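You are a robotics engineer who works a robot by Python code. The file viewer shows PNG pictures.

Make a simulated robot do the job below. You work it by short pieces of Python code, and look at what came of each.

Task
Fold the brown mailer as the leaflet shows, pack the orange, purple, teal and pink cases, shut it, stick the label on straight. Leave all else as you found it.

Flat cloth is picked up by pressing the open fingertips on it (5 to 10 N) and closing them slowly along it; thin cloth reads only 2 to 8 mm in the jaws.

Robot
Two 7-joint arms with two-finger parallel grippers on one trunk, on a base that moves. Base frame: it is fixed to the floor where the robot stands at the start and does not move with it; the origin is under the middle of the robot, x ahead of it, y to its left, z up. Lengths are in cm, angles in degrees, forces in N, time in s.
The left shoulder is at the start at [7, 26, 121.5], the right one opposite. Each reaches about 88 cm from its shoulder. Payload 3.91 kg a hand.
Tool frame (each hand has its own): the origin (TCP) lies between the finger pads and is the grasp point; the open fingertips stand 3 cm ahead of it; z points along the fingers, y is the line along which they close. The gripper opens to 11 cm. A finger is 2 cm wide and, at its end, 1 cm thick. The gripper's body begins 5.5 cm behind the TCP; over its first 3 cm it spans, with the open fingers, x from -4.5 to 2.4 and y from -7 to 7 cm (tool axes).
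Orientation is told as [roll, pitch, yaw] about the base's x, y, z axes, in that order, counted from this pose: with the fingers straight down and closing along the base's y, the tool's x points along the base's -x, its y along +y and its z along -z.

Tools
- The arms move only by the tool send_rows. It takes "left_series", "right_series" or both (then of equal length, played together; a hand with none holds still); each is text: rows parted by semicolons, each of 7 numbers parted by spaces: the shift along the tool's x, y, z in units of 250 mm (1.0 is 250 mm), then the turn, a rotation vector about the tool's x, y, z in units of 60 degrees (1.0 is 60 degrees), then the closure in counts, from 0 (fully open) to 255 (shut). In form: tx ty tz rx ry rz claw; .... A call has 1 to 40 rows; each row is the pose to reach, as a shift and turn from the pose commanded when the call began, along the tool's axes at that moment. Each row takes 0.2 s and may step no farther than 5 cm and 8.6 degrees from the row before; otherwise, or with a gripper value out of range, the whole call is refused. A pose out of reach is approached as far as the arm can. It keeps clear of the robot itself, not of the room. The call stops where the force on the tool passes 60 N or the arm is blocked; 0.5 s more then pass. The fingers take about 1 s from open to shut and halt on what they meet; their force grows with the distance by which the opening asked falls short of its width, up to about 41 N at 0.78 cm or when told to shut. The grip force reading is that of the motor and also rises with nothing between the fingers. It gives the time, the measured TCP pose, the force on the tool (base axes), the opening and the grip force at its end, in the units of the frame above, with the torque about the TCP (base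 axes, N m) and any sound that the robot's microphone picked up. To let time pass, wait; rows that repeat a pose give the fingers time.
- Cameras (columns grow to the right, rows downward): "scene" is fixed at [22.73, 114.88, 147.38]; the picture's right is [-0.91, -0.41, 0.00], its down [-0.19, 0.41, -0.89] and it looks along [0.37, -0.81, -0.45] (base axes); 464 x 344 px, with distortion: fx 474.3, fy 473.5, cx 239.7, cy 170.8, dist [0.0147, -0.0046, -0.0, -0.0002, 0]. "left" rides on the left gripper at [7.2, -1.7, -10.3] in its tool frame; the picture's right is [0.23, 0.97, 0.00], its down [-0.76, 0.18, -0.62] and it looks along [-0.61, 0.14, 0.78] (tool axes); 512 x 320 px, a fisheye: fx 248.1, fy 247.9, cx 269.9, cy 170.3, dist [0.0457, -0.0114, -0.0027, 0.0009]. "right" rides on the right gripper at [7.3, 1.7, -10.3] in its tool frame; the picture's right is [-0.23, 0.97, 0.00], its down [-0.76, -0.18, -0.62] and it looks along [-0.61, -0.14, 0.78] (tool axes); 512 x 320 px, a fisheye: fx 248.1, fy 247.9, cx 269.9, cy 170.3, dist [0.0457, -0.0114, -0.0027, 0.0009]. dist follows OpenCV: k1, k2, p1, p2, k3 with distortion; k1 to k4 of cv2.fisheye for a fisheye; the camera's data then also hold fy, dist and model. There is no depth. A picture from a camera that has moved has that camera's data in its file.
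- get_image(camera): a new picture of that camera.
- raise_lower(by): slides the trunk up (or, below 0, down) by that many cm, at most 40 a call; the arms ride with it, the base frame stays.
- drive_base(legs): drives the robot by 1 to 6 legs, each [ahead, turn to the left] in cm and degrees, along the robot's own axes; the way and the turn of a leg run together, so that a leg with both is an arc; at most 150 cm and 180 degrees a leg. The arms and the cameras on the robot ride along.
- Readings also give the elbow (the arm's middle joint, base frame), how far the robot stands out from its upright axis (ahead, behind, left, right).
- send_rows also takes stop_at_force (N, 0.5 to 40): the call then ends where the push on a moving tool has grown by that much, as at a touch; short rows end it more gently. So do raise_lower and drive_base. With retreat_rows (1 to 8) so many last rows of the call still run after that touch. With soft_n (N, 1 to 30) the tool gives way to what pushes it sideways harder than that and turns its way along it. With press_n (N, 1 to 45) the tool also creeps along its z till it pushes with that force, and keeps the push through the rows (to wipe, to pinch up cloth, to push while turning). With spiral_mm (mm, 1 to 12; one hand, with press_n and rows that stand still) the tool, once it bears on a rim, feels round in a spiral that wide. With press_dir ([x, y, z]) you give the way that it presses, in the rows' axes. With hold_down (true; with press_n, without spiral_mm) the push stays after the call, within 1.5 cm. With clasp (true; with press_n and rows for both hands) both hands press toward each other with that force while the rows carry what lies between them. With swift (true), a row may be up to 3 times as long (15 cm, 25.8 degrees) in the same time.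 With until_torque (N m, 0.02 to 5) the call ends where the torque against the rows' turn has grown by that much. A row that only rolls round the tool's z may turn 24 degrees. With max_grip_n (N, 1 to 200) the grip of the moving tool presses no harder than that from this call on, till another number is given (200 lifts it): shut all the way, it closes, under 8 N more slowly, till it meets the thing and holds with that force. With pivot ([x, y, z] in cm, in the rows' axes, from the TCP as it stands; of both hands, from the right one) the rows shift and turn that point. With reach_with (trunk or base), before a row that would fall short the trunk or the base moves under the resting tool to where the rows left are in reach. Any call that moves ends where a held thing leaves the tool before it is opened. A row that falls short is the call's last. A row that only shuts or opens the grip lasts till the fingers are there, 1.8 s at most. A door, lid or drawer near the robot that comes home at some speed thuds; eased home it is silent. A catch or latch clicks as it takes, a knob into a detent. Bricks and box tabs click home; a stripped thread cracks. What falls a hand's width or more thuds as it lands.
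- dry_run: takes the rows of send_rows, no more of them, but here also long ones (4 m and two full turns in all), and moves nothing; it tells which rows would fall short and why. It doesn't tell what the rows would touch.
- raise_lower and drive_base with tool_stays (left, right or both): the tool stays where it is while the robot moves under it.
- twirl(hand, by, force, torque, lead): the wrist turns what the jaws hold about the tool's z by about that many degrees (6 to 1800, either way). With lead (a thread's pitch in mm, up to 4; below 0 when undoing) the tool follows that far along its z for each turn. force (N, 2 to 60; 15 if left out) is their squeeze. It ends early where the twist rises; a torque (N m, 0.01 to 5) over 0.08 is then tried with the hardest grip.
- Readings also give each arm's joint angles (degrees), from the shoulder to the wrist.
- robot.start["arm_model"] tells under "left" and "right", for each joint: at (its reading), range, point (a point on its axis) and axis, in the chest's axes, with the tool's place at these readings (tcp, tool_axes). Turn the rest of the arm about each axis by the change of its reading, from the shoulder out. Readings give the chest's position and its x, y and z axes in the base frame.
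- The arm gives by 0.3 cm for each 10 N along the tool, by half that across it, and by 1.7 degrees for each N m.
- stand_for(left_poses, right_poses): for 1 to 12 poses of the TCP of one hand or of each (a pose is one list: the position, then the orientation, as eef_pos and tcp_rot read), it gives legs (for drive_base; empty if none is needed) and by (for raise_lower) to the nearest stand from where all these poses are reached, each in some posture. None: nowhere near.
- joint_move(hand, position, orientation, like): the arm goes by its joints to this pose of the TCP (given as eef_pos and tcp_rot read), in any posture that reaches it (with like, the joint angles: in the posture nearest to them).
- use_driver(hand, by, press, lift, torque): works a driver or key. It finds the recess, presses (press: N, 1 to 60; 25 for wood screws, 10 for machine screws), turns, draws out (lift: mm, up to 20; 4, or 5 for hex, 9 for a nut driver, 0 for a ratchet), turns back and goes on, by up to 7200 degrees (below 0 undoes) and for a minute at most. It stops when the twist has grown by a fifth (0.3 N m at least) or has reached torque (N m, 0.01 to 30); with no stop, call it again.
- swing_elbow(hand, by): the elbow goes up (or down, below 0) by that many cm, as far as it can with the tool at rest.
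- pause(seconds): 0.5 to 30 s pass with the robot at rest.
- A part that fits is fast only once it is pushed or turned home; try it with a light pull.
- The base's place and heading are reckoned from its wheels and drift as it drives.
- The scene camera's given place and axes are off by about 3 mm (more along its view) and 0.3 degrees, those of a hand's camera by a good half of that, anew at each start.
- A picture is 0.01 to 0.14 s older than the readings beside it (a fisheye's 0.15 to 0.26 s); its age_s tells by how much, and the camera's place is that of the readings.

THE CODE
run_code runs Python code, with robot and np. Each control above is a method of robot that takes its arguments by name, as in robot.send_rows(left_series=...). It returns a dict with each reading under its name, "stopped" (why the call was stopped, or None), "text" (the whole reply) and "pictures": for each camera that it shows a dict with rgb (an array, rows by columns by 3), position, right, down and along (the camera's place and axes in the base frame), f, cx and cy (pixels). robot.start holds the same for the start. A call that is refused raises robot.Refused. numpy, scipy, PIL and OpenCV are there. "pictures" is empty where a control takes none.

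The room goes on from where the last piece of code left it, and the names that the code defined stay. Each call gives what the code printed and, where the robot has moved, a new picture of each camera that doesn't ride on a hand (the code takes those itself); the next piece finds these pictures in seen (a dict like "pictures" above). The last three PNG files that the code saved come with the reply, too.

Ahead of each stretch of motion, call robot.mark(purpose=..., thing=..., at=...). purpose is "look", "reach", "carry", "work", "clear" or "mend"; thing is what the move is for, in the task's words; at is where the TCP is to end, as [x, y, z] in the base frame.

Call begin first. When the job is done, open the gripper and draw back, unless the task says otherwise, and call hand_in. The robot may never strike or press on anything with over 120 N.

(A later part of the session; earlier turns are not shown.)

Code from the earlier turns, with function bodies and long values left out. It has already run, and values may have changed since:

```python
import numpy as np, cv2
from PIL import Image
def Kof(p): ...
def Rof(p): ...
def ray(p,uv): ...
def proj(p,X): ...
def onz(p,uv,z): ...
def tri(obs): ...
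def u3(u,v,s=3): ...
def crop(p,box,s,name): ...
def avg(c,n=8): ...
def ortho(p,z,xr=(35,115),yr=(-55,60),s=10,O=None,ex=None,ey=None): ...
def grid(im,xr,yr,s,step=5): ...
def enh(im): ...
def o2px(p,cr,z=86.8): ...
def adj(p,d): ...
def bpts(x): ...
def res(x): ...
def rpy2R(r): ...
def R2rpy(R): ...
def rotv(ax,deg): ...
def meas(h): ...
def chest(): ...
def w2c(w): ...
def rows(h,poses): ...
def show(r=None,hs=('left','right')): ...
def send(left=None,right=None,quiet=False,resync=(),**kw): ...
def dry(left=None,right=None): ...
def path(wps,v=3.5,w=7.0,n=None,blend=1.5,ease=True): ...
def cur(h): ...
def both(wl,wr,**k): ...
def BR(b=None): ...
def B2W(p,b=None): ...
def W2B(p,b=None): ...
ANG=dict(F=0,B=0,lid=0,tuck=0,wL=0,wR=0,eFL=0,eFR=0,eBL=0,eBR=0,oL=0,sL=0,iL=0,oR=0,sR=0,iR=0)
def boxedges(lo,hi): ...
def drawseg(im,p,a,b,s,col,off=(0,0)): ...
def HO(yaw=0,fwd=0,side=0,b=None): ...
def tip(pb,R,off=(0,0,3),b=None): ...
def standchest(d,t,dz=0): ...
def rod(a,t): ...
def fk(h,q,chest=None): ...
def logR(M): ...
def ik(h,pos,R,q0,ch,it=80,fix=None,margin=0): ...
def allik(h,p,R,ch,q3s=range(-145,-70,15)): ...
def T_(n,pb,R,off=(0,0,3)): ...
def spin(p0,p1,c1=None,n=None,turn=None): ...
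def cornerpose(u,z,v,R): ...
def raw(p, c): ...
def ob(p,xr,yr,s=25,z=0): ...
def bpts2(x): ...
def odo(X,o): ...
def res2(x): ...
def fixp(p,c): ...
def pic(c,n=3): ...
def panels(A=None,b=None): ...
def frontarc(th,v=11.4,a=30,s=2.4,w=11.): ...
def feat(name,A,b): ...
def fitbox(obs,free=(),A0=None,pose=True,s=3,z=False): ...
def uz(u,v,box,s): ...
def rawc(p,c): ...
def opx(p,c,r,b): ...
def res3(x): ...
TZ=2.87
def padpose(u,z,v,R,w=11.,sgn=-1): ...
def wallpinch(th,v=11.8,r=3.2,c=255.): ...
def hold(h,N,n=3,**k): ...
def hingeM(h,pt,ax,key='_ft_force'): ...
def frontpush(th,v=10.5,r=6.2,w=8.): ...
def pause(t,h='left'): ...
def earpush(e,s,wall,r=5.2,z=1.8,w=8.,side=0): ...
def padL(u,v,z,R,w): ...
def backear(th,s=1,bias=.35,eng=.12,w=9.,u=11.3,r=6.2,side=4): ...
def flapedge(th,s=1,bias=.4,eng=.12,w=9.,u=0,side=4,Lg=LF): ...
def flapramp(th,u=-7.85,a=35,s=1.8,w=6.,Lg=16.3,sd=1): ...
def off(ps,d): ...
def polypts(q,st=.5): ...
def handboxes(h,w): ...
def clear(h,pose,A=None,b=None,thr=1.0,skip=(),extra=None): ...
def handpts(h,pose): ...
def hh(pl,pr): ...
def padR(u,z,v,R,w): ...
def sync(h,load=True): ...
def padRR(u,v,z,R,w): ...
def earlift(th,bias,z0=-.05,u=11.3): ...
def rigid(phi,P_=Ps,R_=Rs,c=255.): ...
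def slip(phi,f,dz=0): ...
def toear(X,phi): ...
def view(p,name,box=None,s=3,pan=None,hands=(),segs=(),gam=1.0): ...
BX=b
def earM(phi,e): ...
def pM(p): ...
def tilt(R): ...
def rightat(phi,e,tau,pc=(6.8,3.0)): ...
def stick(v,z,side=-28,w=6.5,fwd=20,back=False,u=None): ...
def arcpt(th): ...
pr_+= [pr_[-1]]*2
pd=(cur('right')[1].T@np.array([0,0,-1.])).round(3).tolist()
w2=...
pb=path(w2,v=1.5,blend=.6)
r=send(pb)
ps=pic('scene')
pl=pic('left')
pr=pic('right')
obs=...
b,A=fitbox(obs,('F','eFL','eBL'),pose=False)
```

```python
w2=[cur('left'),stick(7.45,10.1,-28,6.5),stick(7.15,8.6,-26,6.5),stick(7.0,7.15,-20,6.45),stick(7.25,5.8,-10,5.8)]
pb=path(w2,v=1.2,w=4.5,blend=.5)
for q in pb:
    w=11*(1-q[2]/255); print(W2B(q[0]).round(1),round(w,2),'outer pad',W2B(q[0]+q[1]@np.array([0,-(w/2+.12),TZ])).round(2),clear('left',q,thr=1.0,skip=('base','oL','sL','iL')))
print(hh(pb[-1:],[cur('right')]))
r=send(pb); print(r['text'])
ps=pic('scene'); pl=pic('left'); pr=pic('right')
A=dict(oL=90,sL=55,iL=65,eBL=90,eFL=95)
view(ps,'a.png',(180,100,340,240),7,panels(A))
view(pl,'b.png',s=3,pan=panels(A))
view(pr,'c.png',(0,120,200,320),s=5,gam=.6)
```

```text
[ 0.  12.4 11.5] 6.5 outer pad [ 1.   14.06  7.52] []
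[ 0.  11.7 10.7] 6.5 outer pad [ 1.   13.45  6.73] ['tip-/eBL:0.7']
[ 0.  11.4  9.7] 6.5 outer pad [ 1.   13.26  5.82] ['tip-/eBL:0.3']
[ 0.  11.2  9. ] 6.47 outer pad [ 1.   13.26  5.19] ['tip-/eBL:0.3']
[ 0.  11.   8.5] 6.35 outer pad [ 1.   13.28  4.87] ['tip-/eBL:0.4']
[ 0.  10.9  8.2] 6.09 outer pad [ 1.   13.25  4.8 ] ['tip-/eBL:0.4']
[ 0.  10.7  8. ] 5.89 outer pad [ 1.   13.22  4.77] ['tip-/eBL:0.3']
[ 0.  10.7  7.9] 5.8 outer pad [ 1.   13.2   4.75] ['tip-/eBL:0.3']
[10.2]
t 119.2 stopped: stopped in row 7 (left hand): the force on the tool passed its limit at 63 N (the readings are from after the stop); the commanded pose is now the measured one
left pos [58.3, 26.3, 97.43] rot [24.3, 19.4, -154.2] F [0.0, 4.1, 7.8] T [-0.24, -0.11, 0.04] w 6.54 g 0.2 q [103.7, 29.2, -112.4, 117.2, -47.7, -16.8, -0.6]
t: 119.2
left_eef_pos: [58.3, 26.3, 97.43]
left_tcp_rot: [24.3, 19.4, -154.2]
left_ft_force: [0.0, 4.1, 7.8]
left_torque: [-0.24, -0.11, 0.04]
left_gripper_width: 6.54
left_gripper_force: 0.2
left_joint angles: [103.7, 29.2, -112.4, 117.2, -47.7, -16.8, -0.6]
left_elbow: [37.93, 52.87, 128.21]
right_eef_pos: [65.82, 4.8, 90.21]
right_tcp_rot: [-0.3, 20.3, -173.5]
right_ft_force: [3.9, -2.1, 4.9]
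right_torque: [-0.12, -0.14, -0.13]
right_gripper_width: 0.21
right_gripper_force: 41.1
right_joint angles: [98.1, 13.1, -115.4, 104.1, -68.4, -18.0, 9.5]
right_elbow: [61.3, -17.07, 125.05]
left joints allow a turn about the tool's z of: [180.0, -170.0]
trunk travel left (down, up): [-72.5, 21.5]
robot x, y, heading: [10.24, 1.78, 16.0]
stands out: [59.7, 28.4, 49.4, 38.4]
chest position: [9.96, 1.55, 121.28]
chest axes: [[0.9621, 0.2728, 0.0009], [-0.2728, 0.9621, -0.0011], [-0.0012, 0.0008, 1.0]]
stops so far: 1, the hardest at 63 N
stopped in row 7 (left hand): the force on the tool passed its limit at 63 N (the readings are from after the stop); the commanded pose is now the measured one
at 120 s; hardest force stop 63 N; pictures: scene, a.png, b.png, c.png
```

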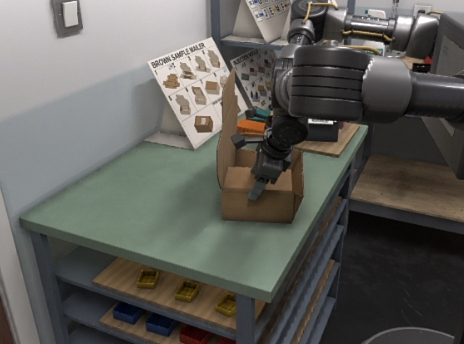

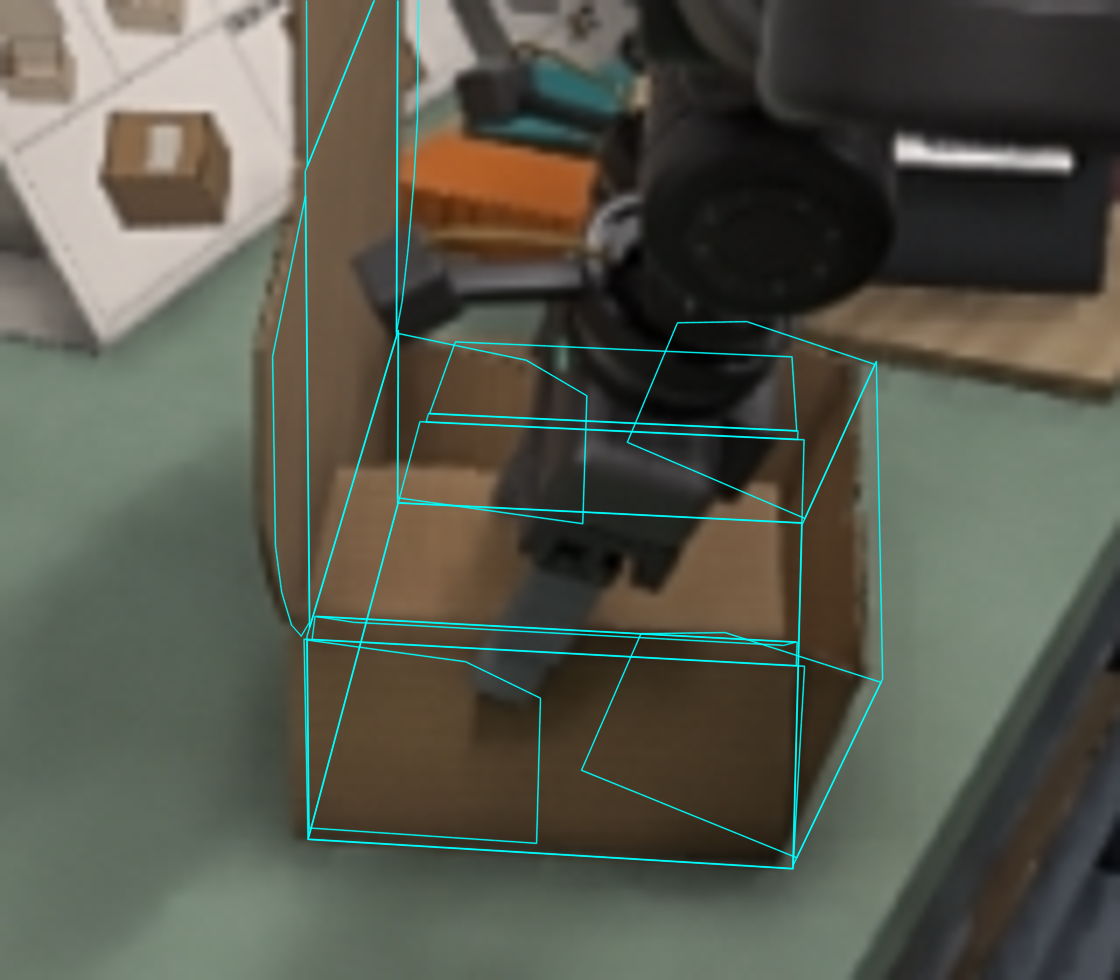

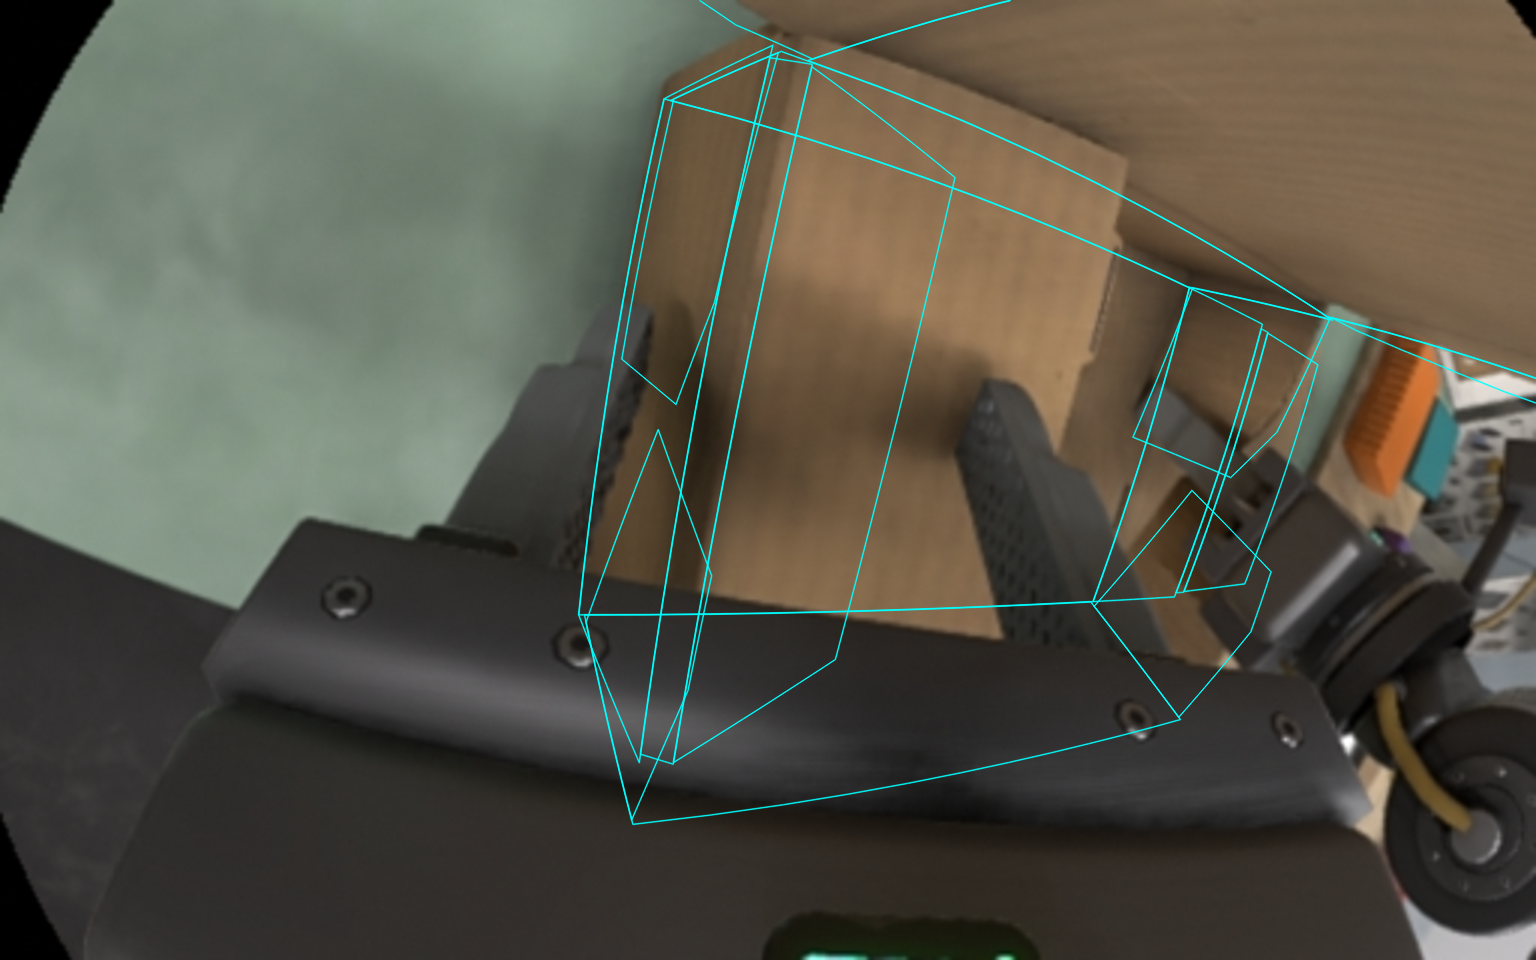

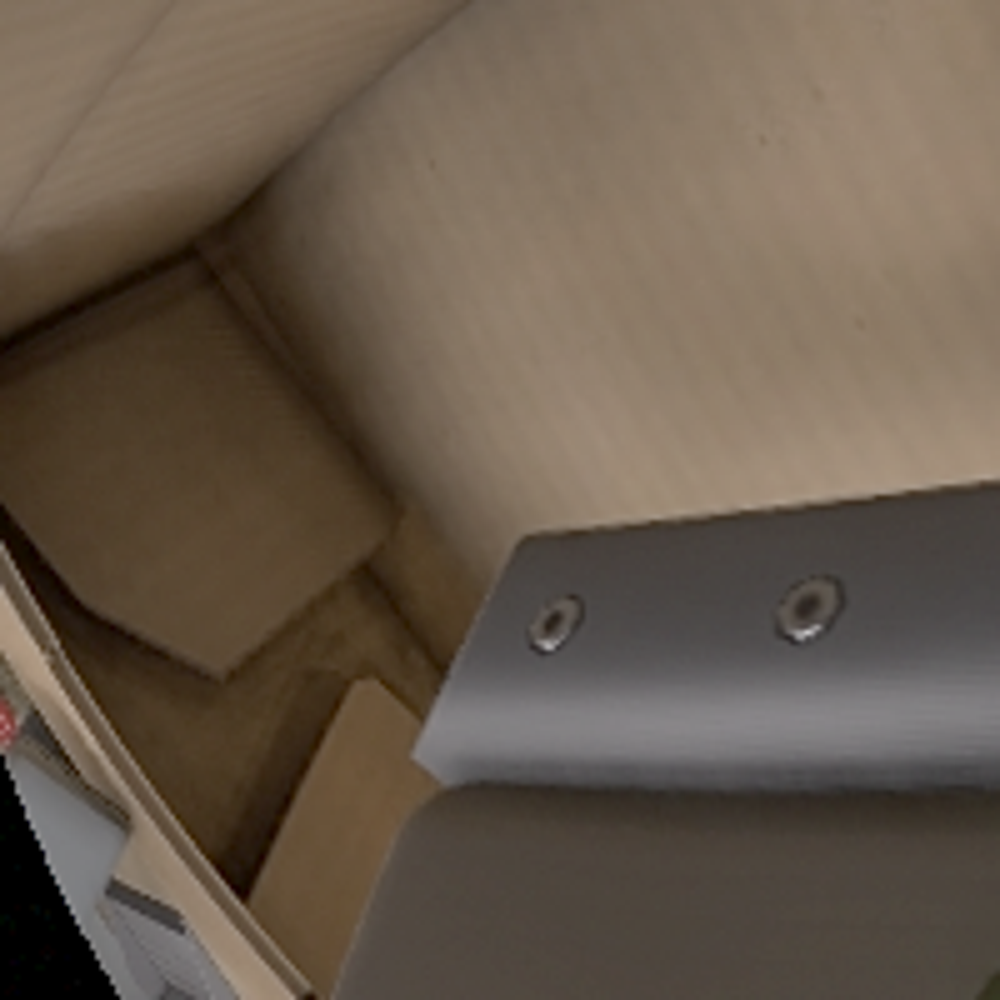

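```python
ps=pic('scene',6); pl=pic('left',6); pr=pic('right',8)
view(ps,'a.png',(200,130,320,235),10,gam=.7)
view(pr,'b.png',(0,120,160,320),s=6,gam=.5)
view(pr,'c.png',s=3,pan=panels(dict(oL=90,sL=35,iL=45)),gam=.7)
print(W2B(meas('left')[0]),W2B(meas('right')[0]))
R_=meas('left')[1]; print(tilt(R_), W2B(meas('left')[0]+R_@np.array([0,3.39,TZ])),W2B(meas('left')[0]+R_@np.array([0,-3.39,TZ])))
```

```text
[ 0.52 11.55 10.99] [  1.29 -11.21   3.77]
(np.float64(22.7183263411747), np.float64(-22.867221020749863)) [1.55 7.39 9.84] [ 1.56 13.63  7.21]
at 120 s; pictures: a.png, b.png, c.png
```

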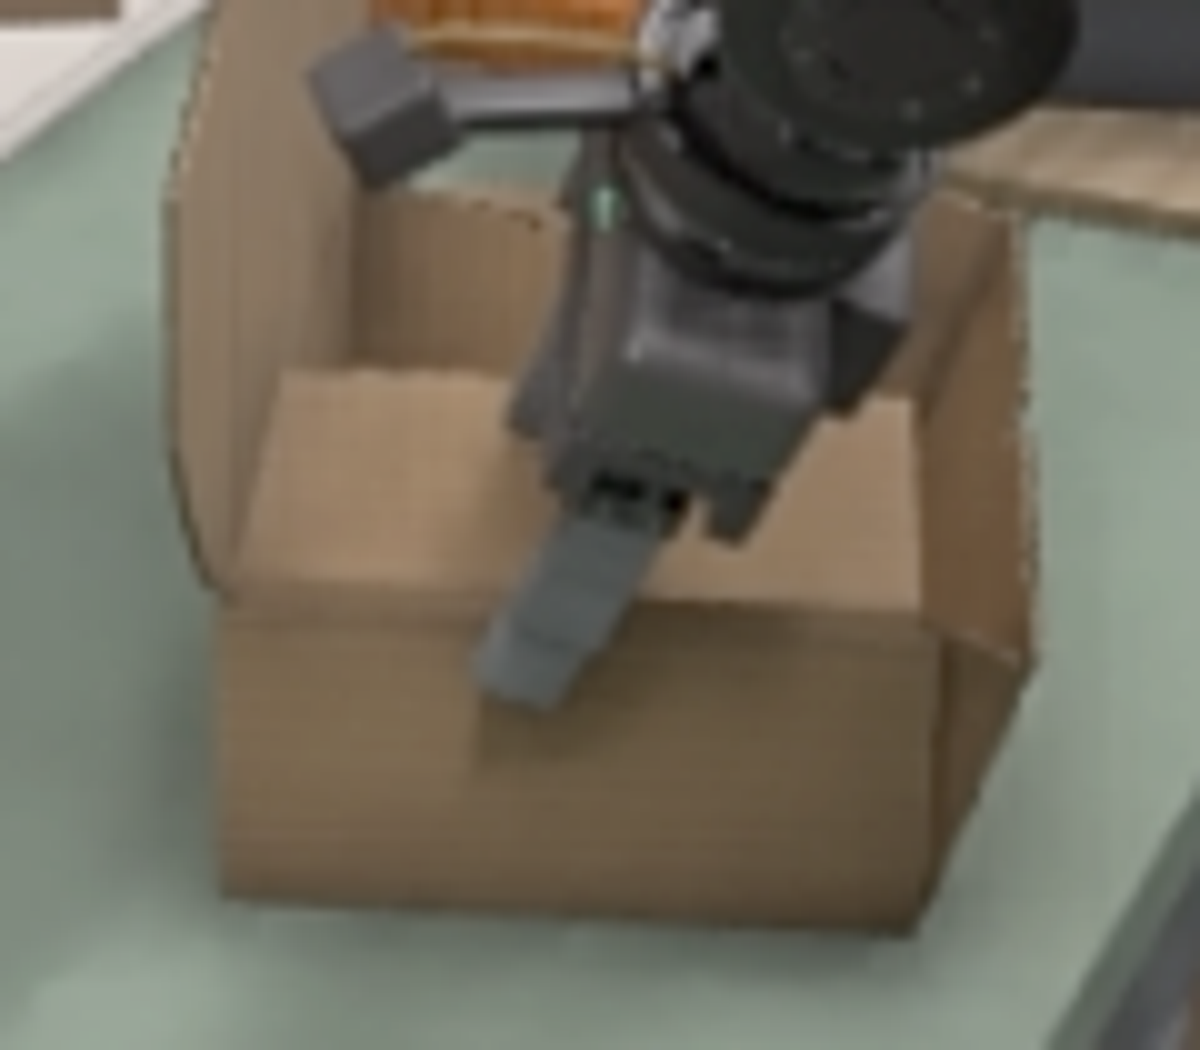

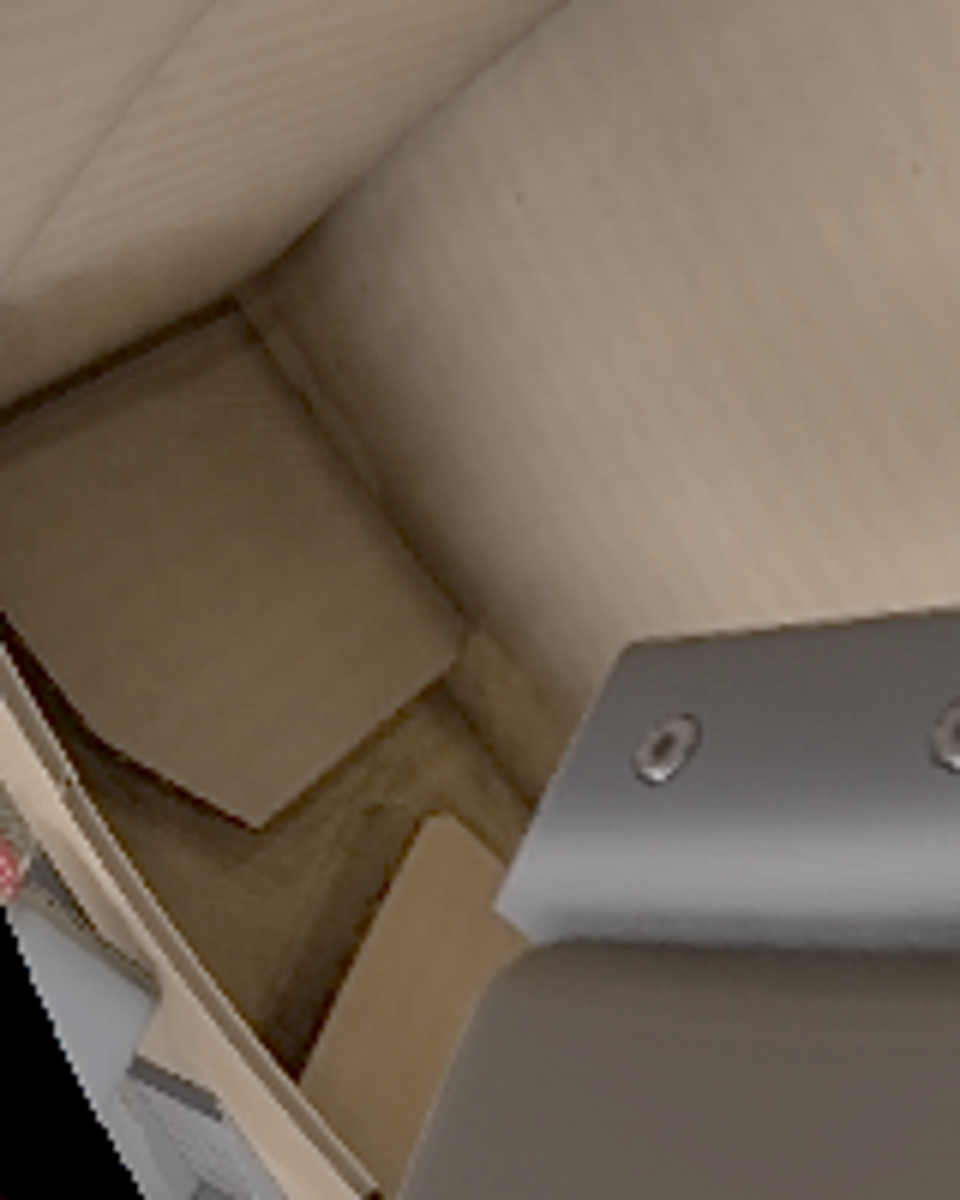

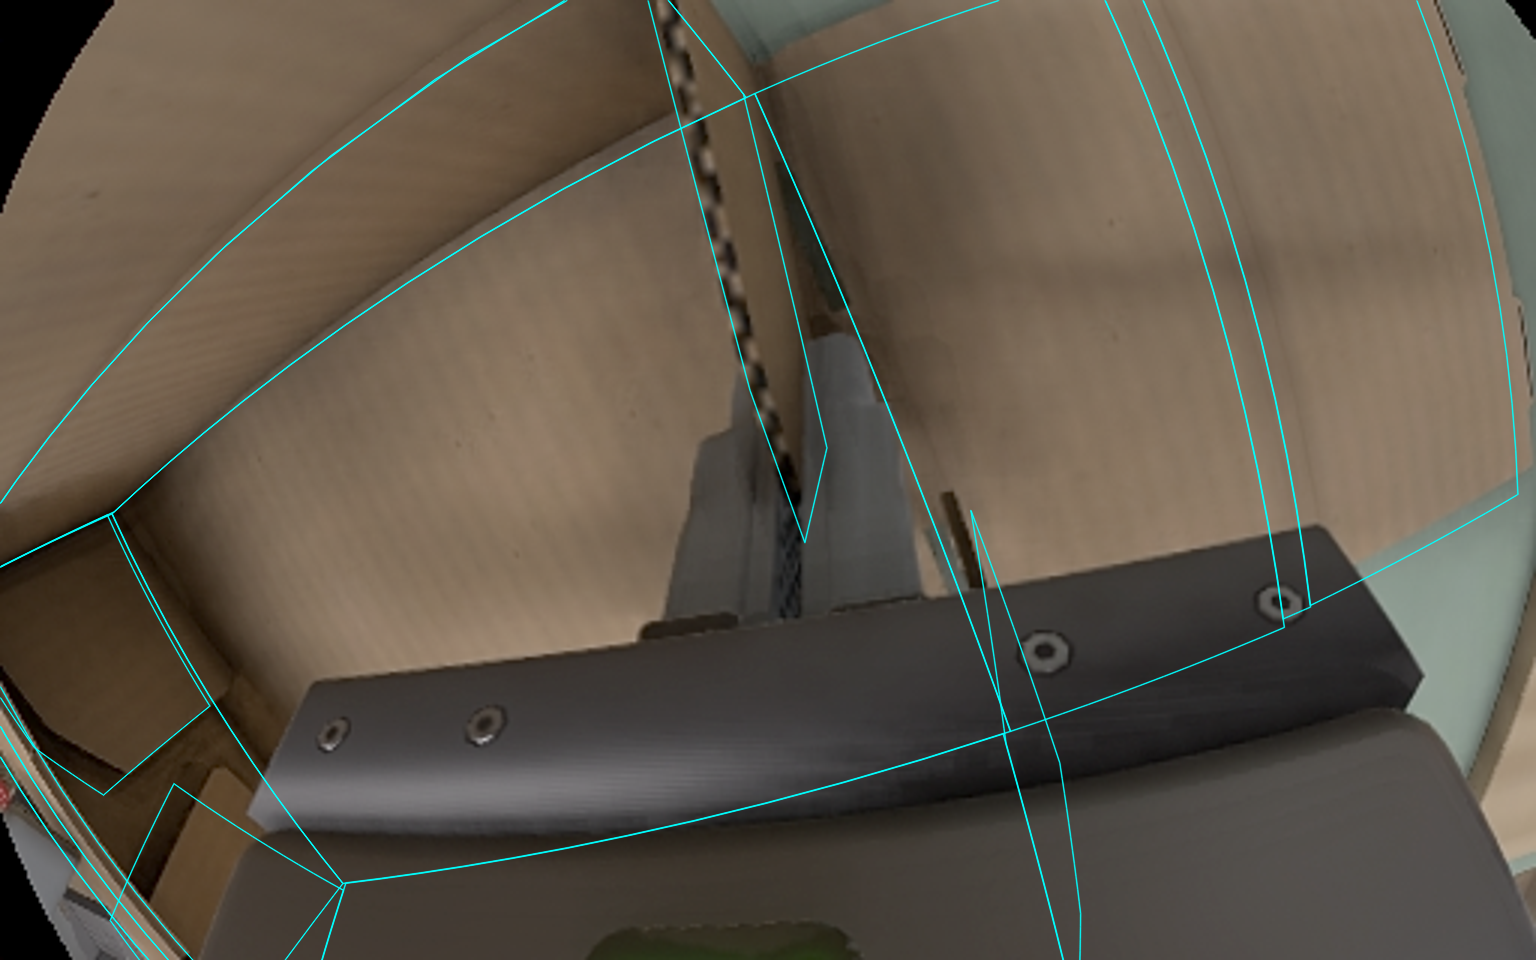

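```python
S=lambda u,v: uz(u,v,(200,130),10); Rr=lambda u,v: uz(u,v,(0,120),6)
obs=[(ps,'oL:1',S(220,893)),(ps,'oL:0',S(912,935)),(ps,'oL:2',S(217,612)),(ps,'oL:3',S(943,638)),(ps,'F:2',S(1036,665)),(ps,'F:3',S(1026,212)),(ps,'iL:2',S(283,372)),(ps,'iL:3',S(912,398)),
(pr,'eBL:2',Rr(255,828)),(pr,'eBL:3',Rr(105,745)),(pr,'eBL:1',Rr(465,645)),(pr,'eFL:1',Rr(440,808)),(pr,'iR:3',u3(1520,468)),(pr,'BR',u3(765,64)),(pr,'BL',Rr(232,292)),(pl,'iL:2',u3(1128,157)),(pl,'BL',u3(672,78)),(pl,'oL:2',u3(775,28))]
obs=[o for o in obs if o[1]!='iR:3']
b,A=fitbox(obs,('F','eFL','eBL','oL','sL','iL','B'),dict(oL=90,sL=35,iL=45,eFL=100,eBL=97))
P_=panels(A,b)
for k in ('eFL','eBL','oL','iL'): print(k,[W2B(x,b).round(2).tolist() for x in P_[k]])
view(ps,'a.png',(200,130,320,235),10,panels(A,b),gam=.7)
view(pl,'b.png',s=3,pan=panels(A,b),gam=.7)
view(pr,'c.png',s=3,pan=panels(A,b),gam=.7)
```

```text
shift [ 0.44 -0.43  0.  ] dyaw 0.3 {'F': np.float64(70.8), 'eFL': np.float64(106.0), 'eBL': np.float64(99.0), 'oL': np.float64(88.6), 'sL': np.float64(-7.9), 'iL': np.float64(84.2), 'B': np.float64(93.5)} res [ 0.6 -0.4  0.5 -0.7  0.2 -0.4 -1.   0.6  0.9 -0.7  0.8 -0.4  0.3 -1.1  0.2 -0.8 -0.   0.8 -0.7  0.4  0.  -1.2  0.  -0.6 -1.   0.3 -1.5 -1.9 -0.7  0.5  0.4
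  2.6  0.3 -0.8]
eFL [[-8.28, 12.55, 0.31], [-1.25, 10.42, 2.76], [-3.11, 10.42, 8.1], [-5.77, 11.11, 8.44], [-10.68, 12.55, 7.21]]
eBL [[8.15, 12.55, 0.33], [0.52, 11.34, -0.13], [0.18, 11.34, 5.51], [2.56, 11.73, 6.85], [7.71, 12.55, 7.62]]
oL [[-8.17, 12.75, 0.0], [8.17, 12.75, 0.0], [8.17, 12.94, 7.77], [-8.17, 12.94, 7.77]]
iL [[-7.85, 13.08, 8.61], [7.85, 13.08, 8.61], [7.54, 5.67, 10.61], [-7.54, 5.67, 10.61]]
at 120 s; pictures: a.png, b.png, c.png
```

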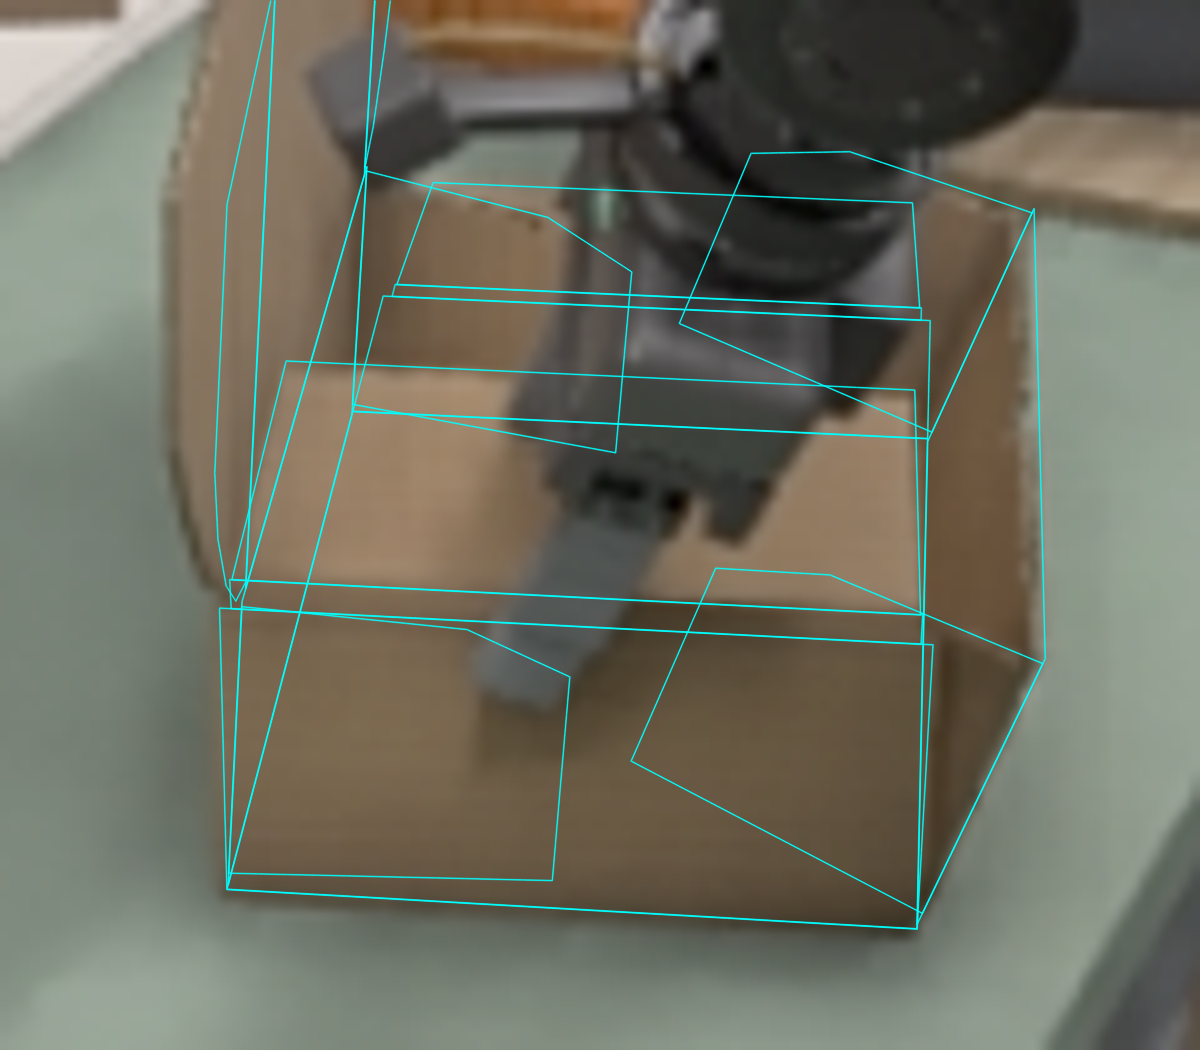

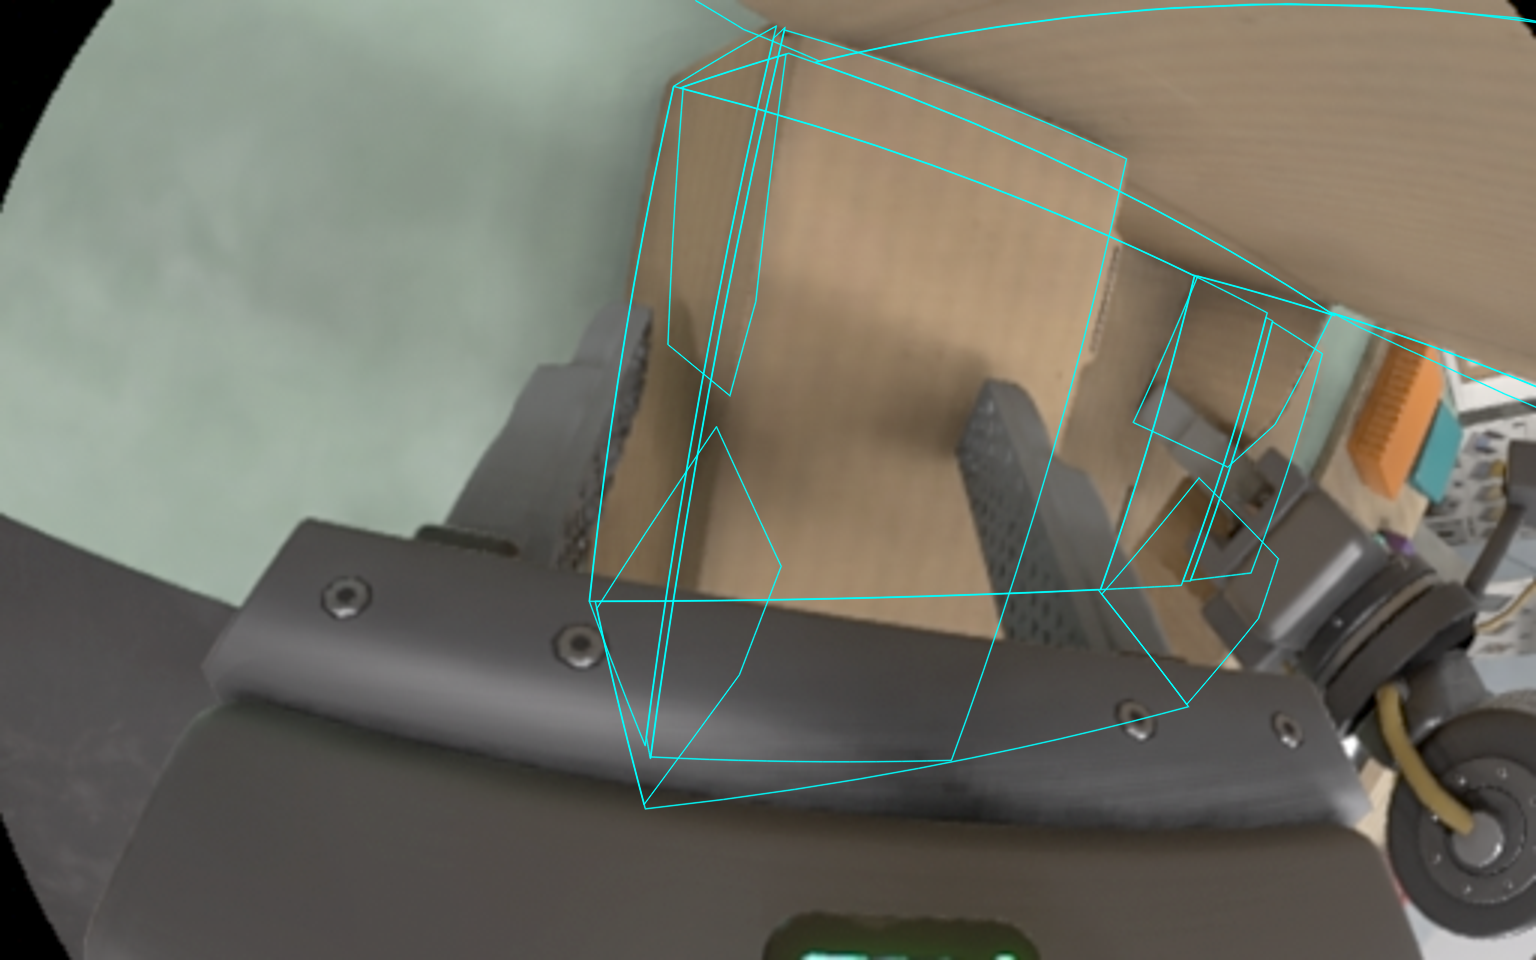

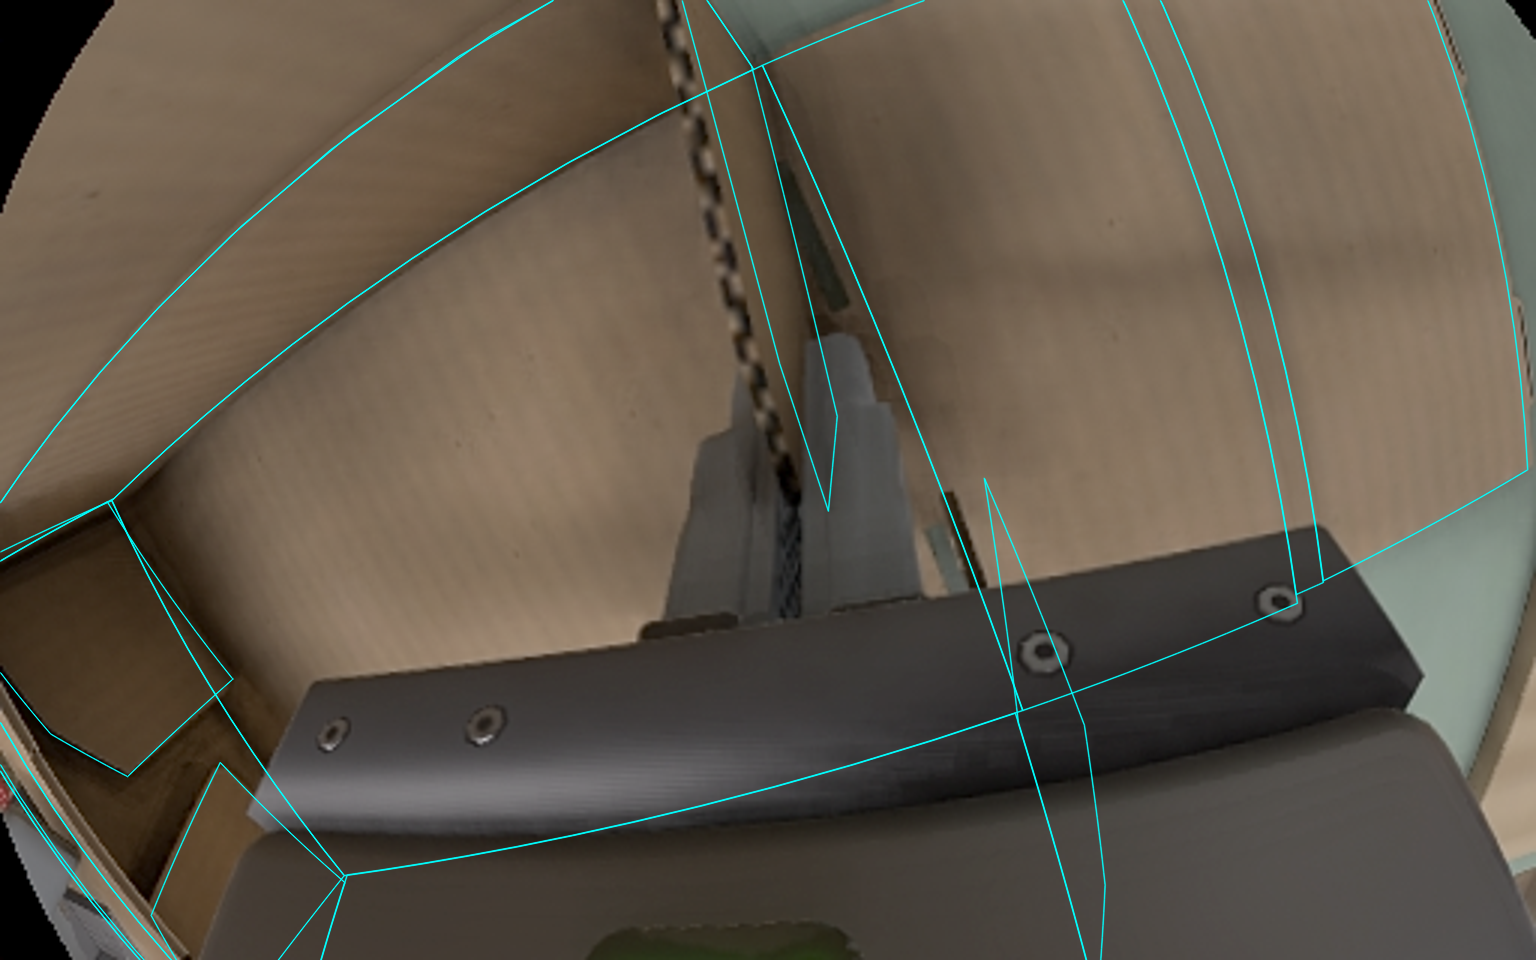

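```python
BX.update(c=b['c'],yaw=b['yaw']); ANG.update(F=71,B=90.5,oL=90,sL=20,iL=56,eFL=106,eBL=99,eBR=102)
sync('left'); sync('right')
def ft(u,v,z,fwd=20,side=0,w=0.,yaw=180):
    R=HO(yaw,fwd,side); return (tip((u,v,z),R,(0,0,TZ)),R,w2c(w))
c0=cur('left'); print(W2B(c0[0]),W2B(cur('right')[0]),tilt(cur('right')[1]))
wl=[c0,stick(7.8,13.2,-18,6.5,u=0.5),stick(6.5,15.2,-8,5.0,u=-5),ft(-11.5,4,13,20,0,2),ft(-13.2,0,8.5),ft(-12.9,-1,5.6)]
pa=path(wl,v=3.2,blend=1.2)
pb=path([pa[-1],ft(-9.35,-1,5.8)],v=1.1)
PL=pa+pb
r0=cur('right'); r1=(r0[0]+np.array([0,0,-.5]),r0[1],255.)
PR=path([r0,r1],n=3); PR+=[PR[-1]]*(len(PL)-3)
for q,d in zip(PL,hh(PL,PR)): print(W2B(q[0]).round(1),d,clear('left',q,dict(oL=60,sL=15,iL=25),thr=1.0,skip=('base',)))
dry(PL,PR)
def rtilt(d,base=None):
    p,R,c=base or meas('right')+(255.,); piv=p+R@np.array([0,0,1.0]); Q=rotv(R[:,1],d); return (piv+Q@(p-piv),Q@R,255.)
for d in (0,4,6,8,10):
    q=rtilt(d); print(d,np.round(tilt(q[1]),1),[(Fa,clear('right',q,dict(F=Fa),thr=.7,skip=('eBR','base','oR'))) for Fa in (71,85,90)])
```

```text
[ 0.17 11.88 10.77] [  0.76 -10.74   3.65] (np.float64(19.843822927290276), np.float64(-3.429741542703366))
[-0.1 11.9 12.4] 11.5 ['tip-/iL:0.2', 'fin-/iL:-0.9', 'rail/iL:0.4', 'bump/iL:0.3']
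[-1.1 11.5 14.8] 11.0 ['tip-/iL:-0.1', 'fin-/iL:-0.9']
[-3.4 10.6 16.2] 10.1 ['fin-/iL:0.5']
[-5.9  9.4 17.2] 8.2 []
[-8.1  7.6 16.9] 6.3 []
[-10.4   5.8  16.3] 4.2 []
[-12.3   3.9  15.4] 3.0 []
[-13.3   2.   13.5] 3.7 []
[-14.    0.2  11.2] 3.9 []
[-14.   -0.7   9.3] 3.2 []
[-13.9  -1.    8.3] 3.0 []
[-13.3  -1.    8.3] 2.8 ['tip+/F:1.0', 'tip-/F:1.0']
[-12.4  -1.    8.4] 2.3 ['tip+/F:0.0', 'tip-/F:0.0']
[-11.4  -1.    8.4] 1.4 ['tip+/F:-0.6', 'tip-/F:-0.5']
[-10.7  -1.    8.5] 0.7 ['tip+/F:-0.6', 'tip-/F:-0.5', 'fin+/F:0.9', 'fin-/F:0.9']
[-10.3  -1.    8.5] 0.3 ['tip+/F:-0.4', 'tip-/F:-0.4', 'fin+/F:0.8', 'fin-/F:0.8']
every row is in reach
0 [20.  -3.8] [(71, ['rail/eFR:-0.3', 'bump/eFR:0.5']), (85, ['rail/eFR:0.3', 'bump/eFR:0.5']), (90, ['rail/eFR:0.7', 'bump/eFR:0.5'])]
4 [23.9 -4.7] [(71, ['rail/eFR:-0.6', 'bump/eFR:0.4']), (85, ['rail/eFR:0.0', 'bump/eFR:0.3']), (90, ['rail/eFR:0.3', 'bump/eFR:0.2'])]
6 [25.9 -5.1] [(71, ['rail/eFR:-0.7', 'bump/eFR:0.4']), (85, ['rail/eFR:-0.1', 'bump/eFR:0.3']), (90, ['rail/eFR:0.1', 'bump/eFR:0.2'])]
8 [27.9 -5.6] [(71, ['rail/eFR:-0.8', 'bump/eFR:0.4']), (85, ['rail/eFR:-0.3', 'bump/eFR:0.2']), (90, ['rail/eFR:-0.0', 'bump/eFR:0.2'])]
10 [29.9 -6.1] [(71, ['rail/eFR:-1.0', 'bump/eFR:0.4']), (85, ['rail/eFR:-0.3', 'bump/eFR:0.2']), (90, ['bump/F:0.4', 'rail/eFR:-0.2', 'bump/eFR:0.2'])]
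at 120 s; pictures: scene
```

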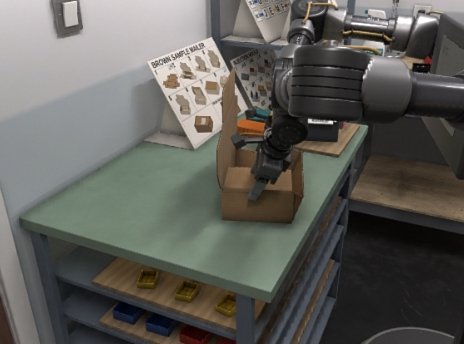

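```python
view(pl,'a.png',(360,100,470,240),9,gam=.6)
view(pl,'b.png',(360,100,470,240),9,pan={k:v for k,v in panels().items() if k in('eFR','eBR')},hands=('right',),gam=.6)
view(pr,'c.png',(270,130,360,220),10,pan={k:v for k,v in panels().items() if k in('eFR','eBR','base')},gam=.6)
```

```text
at 120 s; pictures: a.png, b.png, c.png
```

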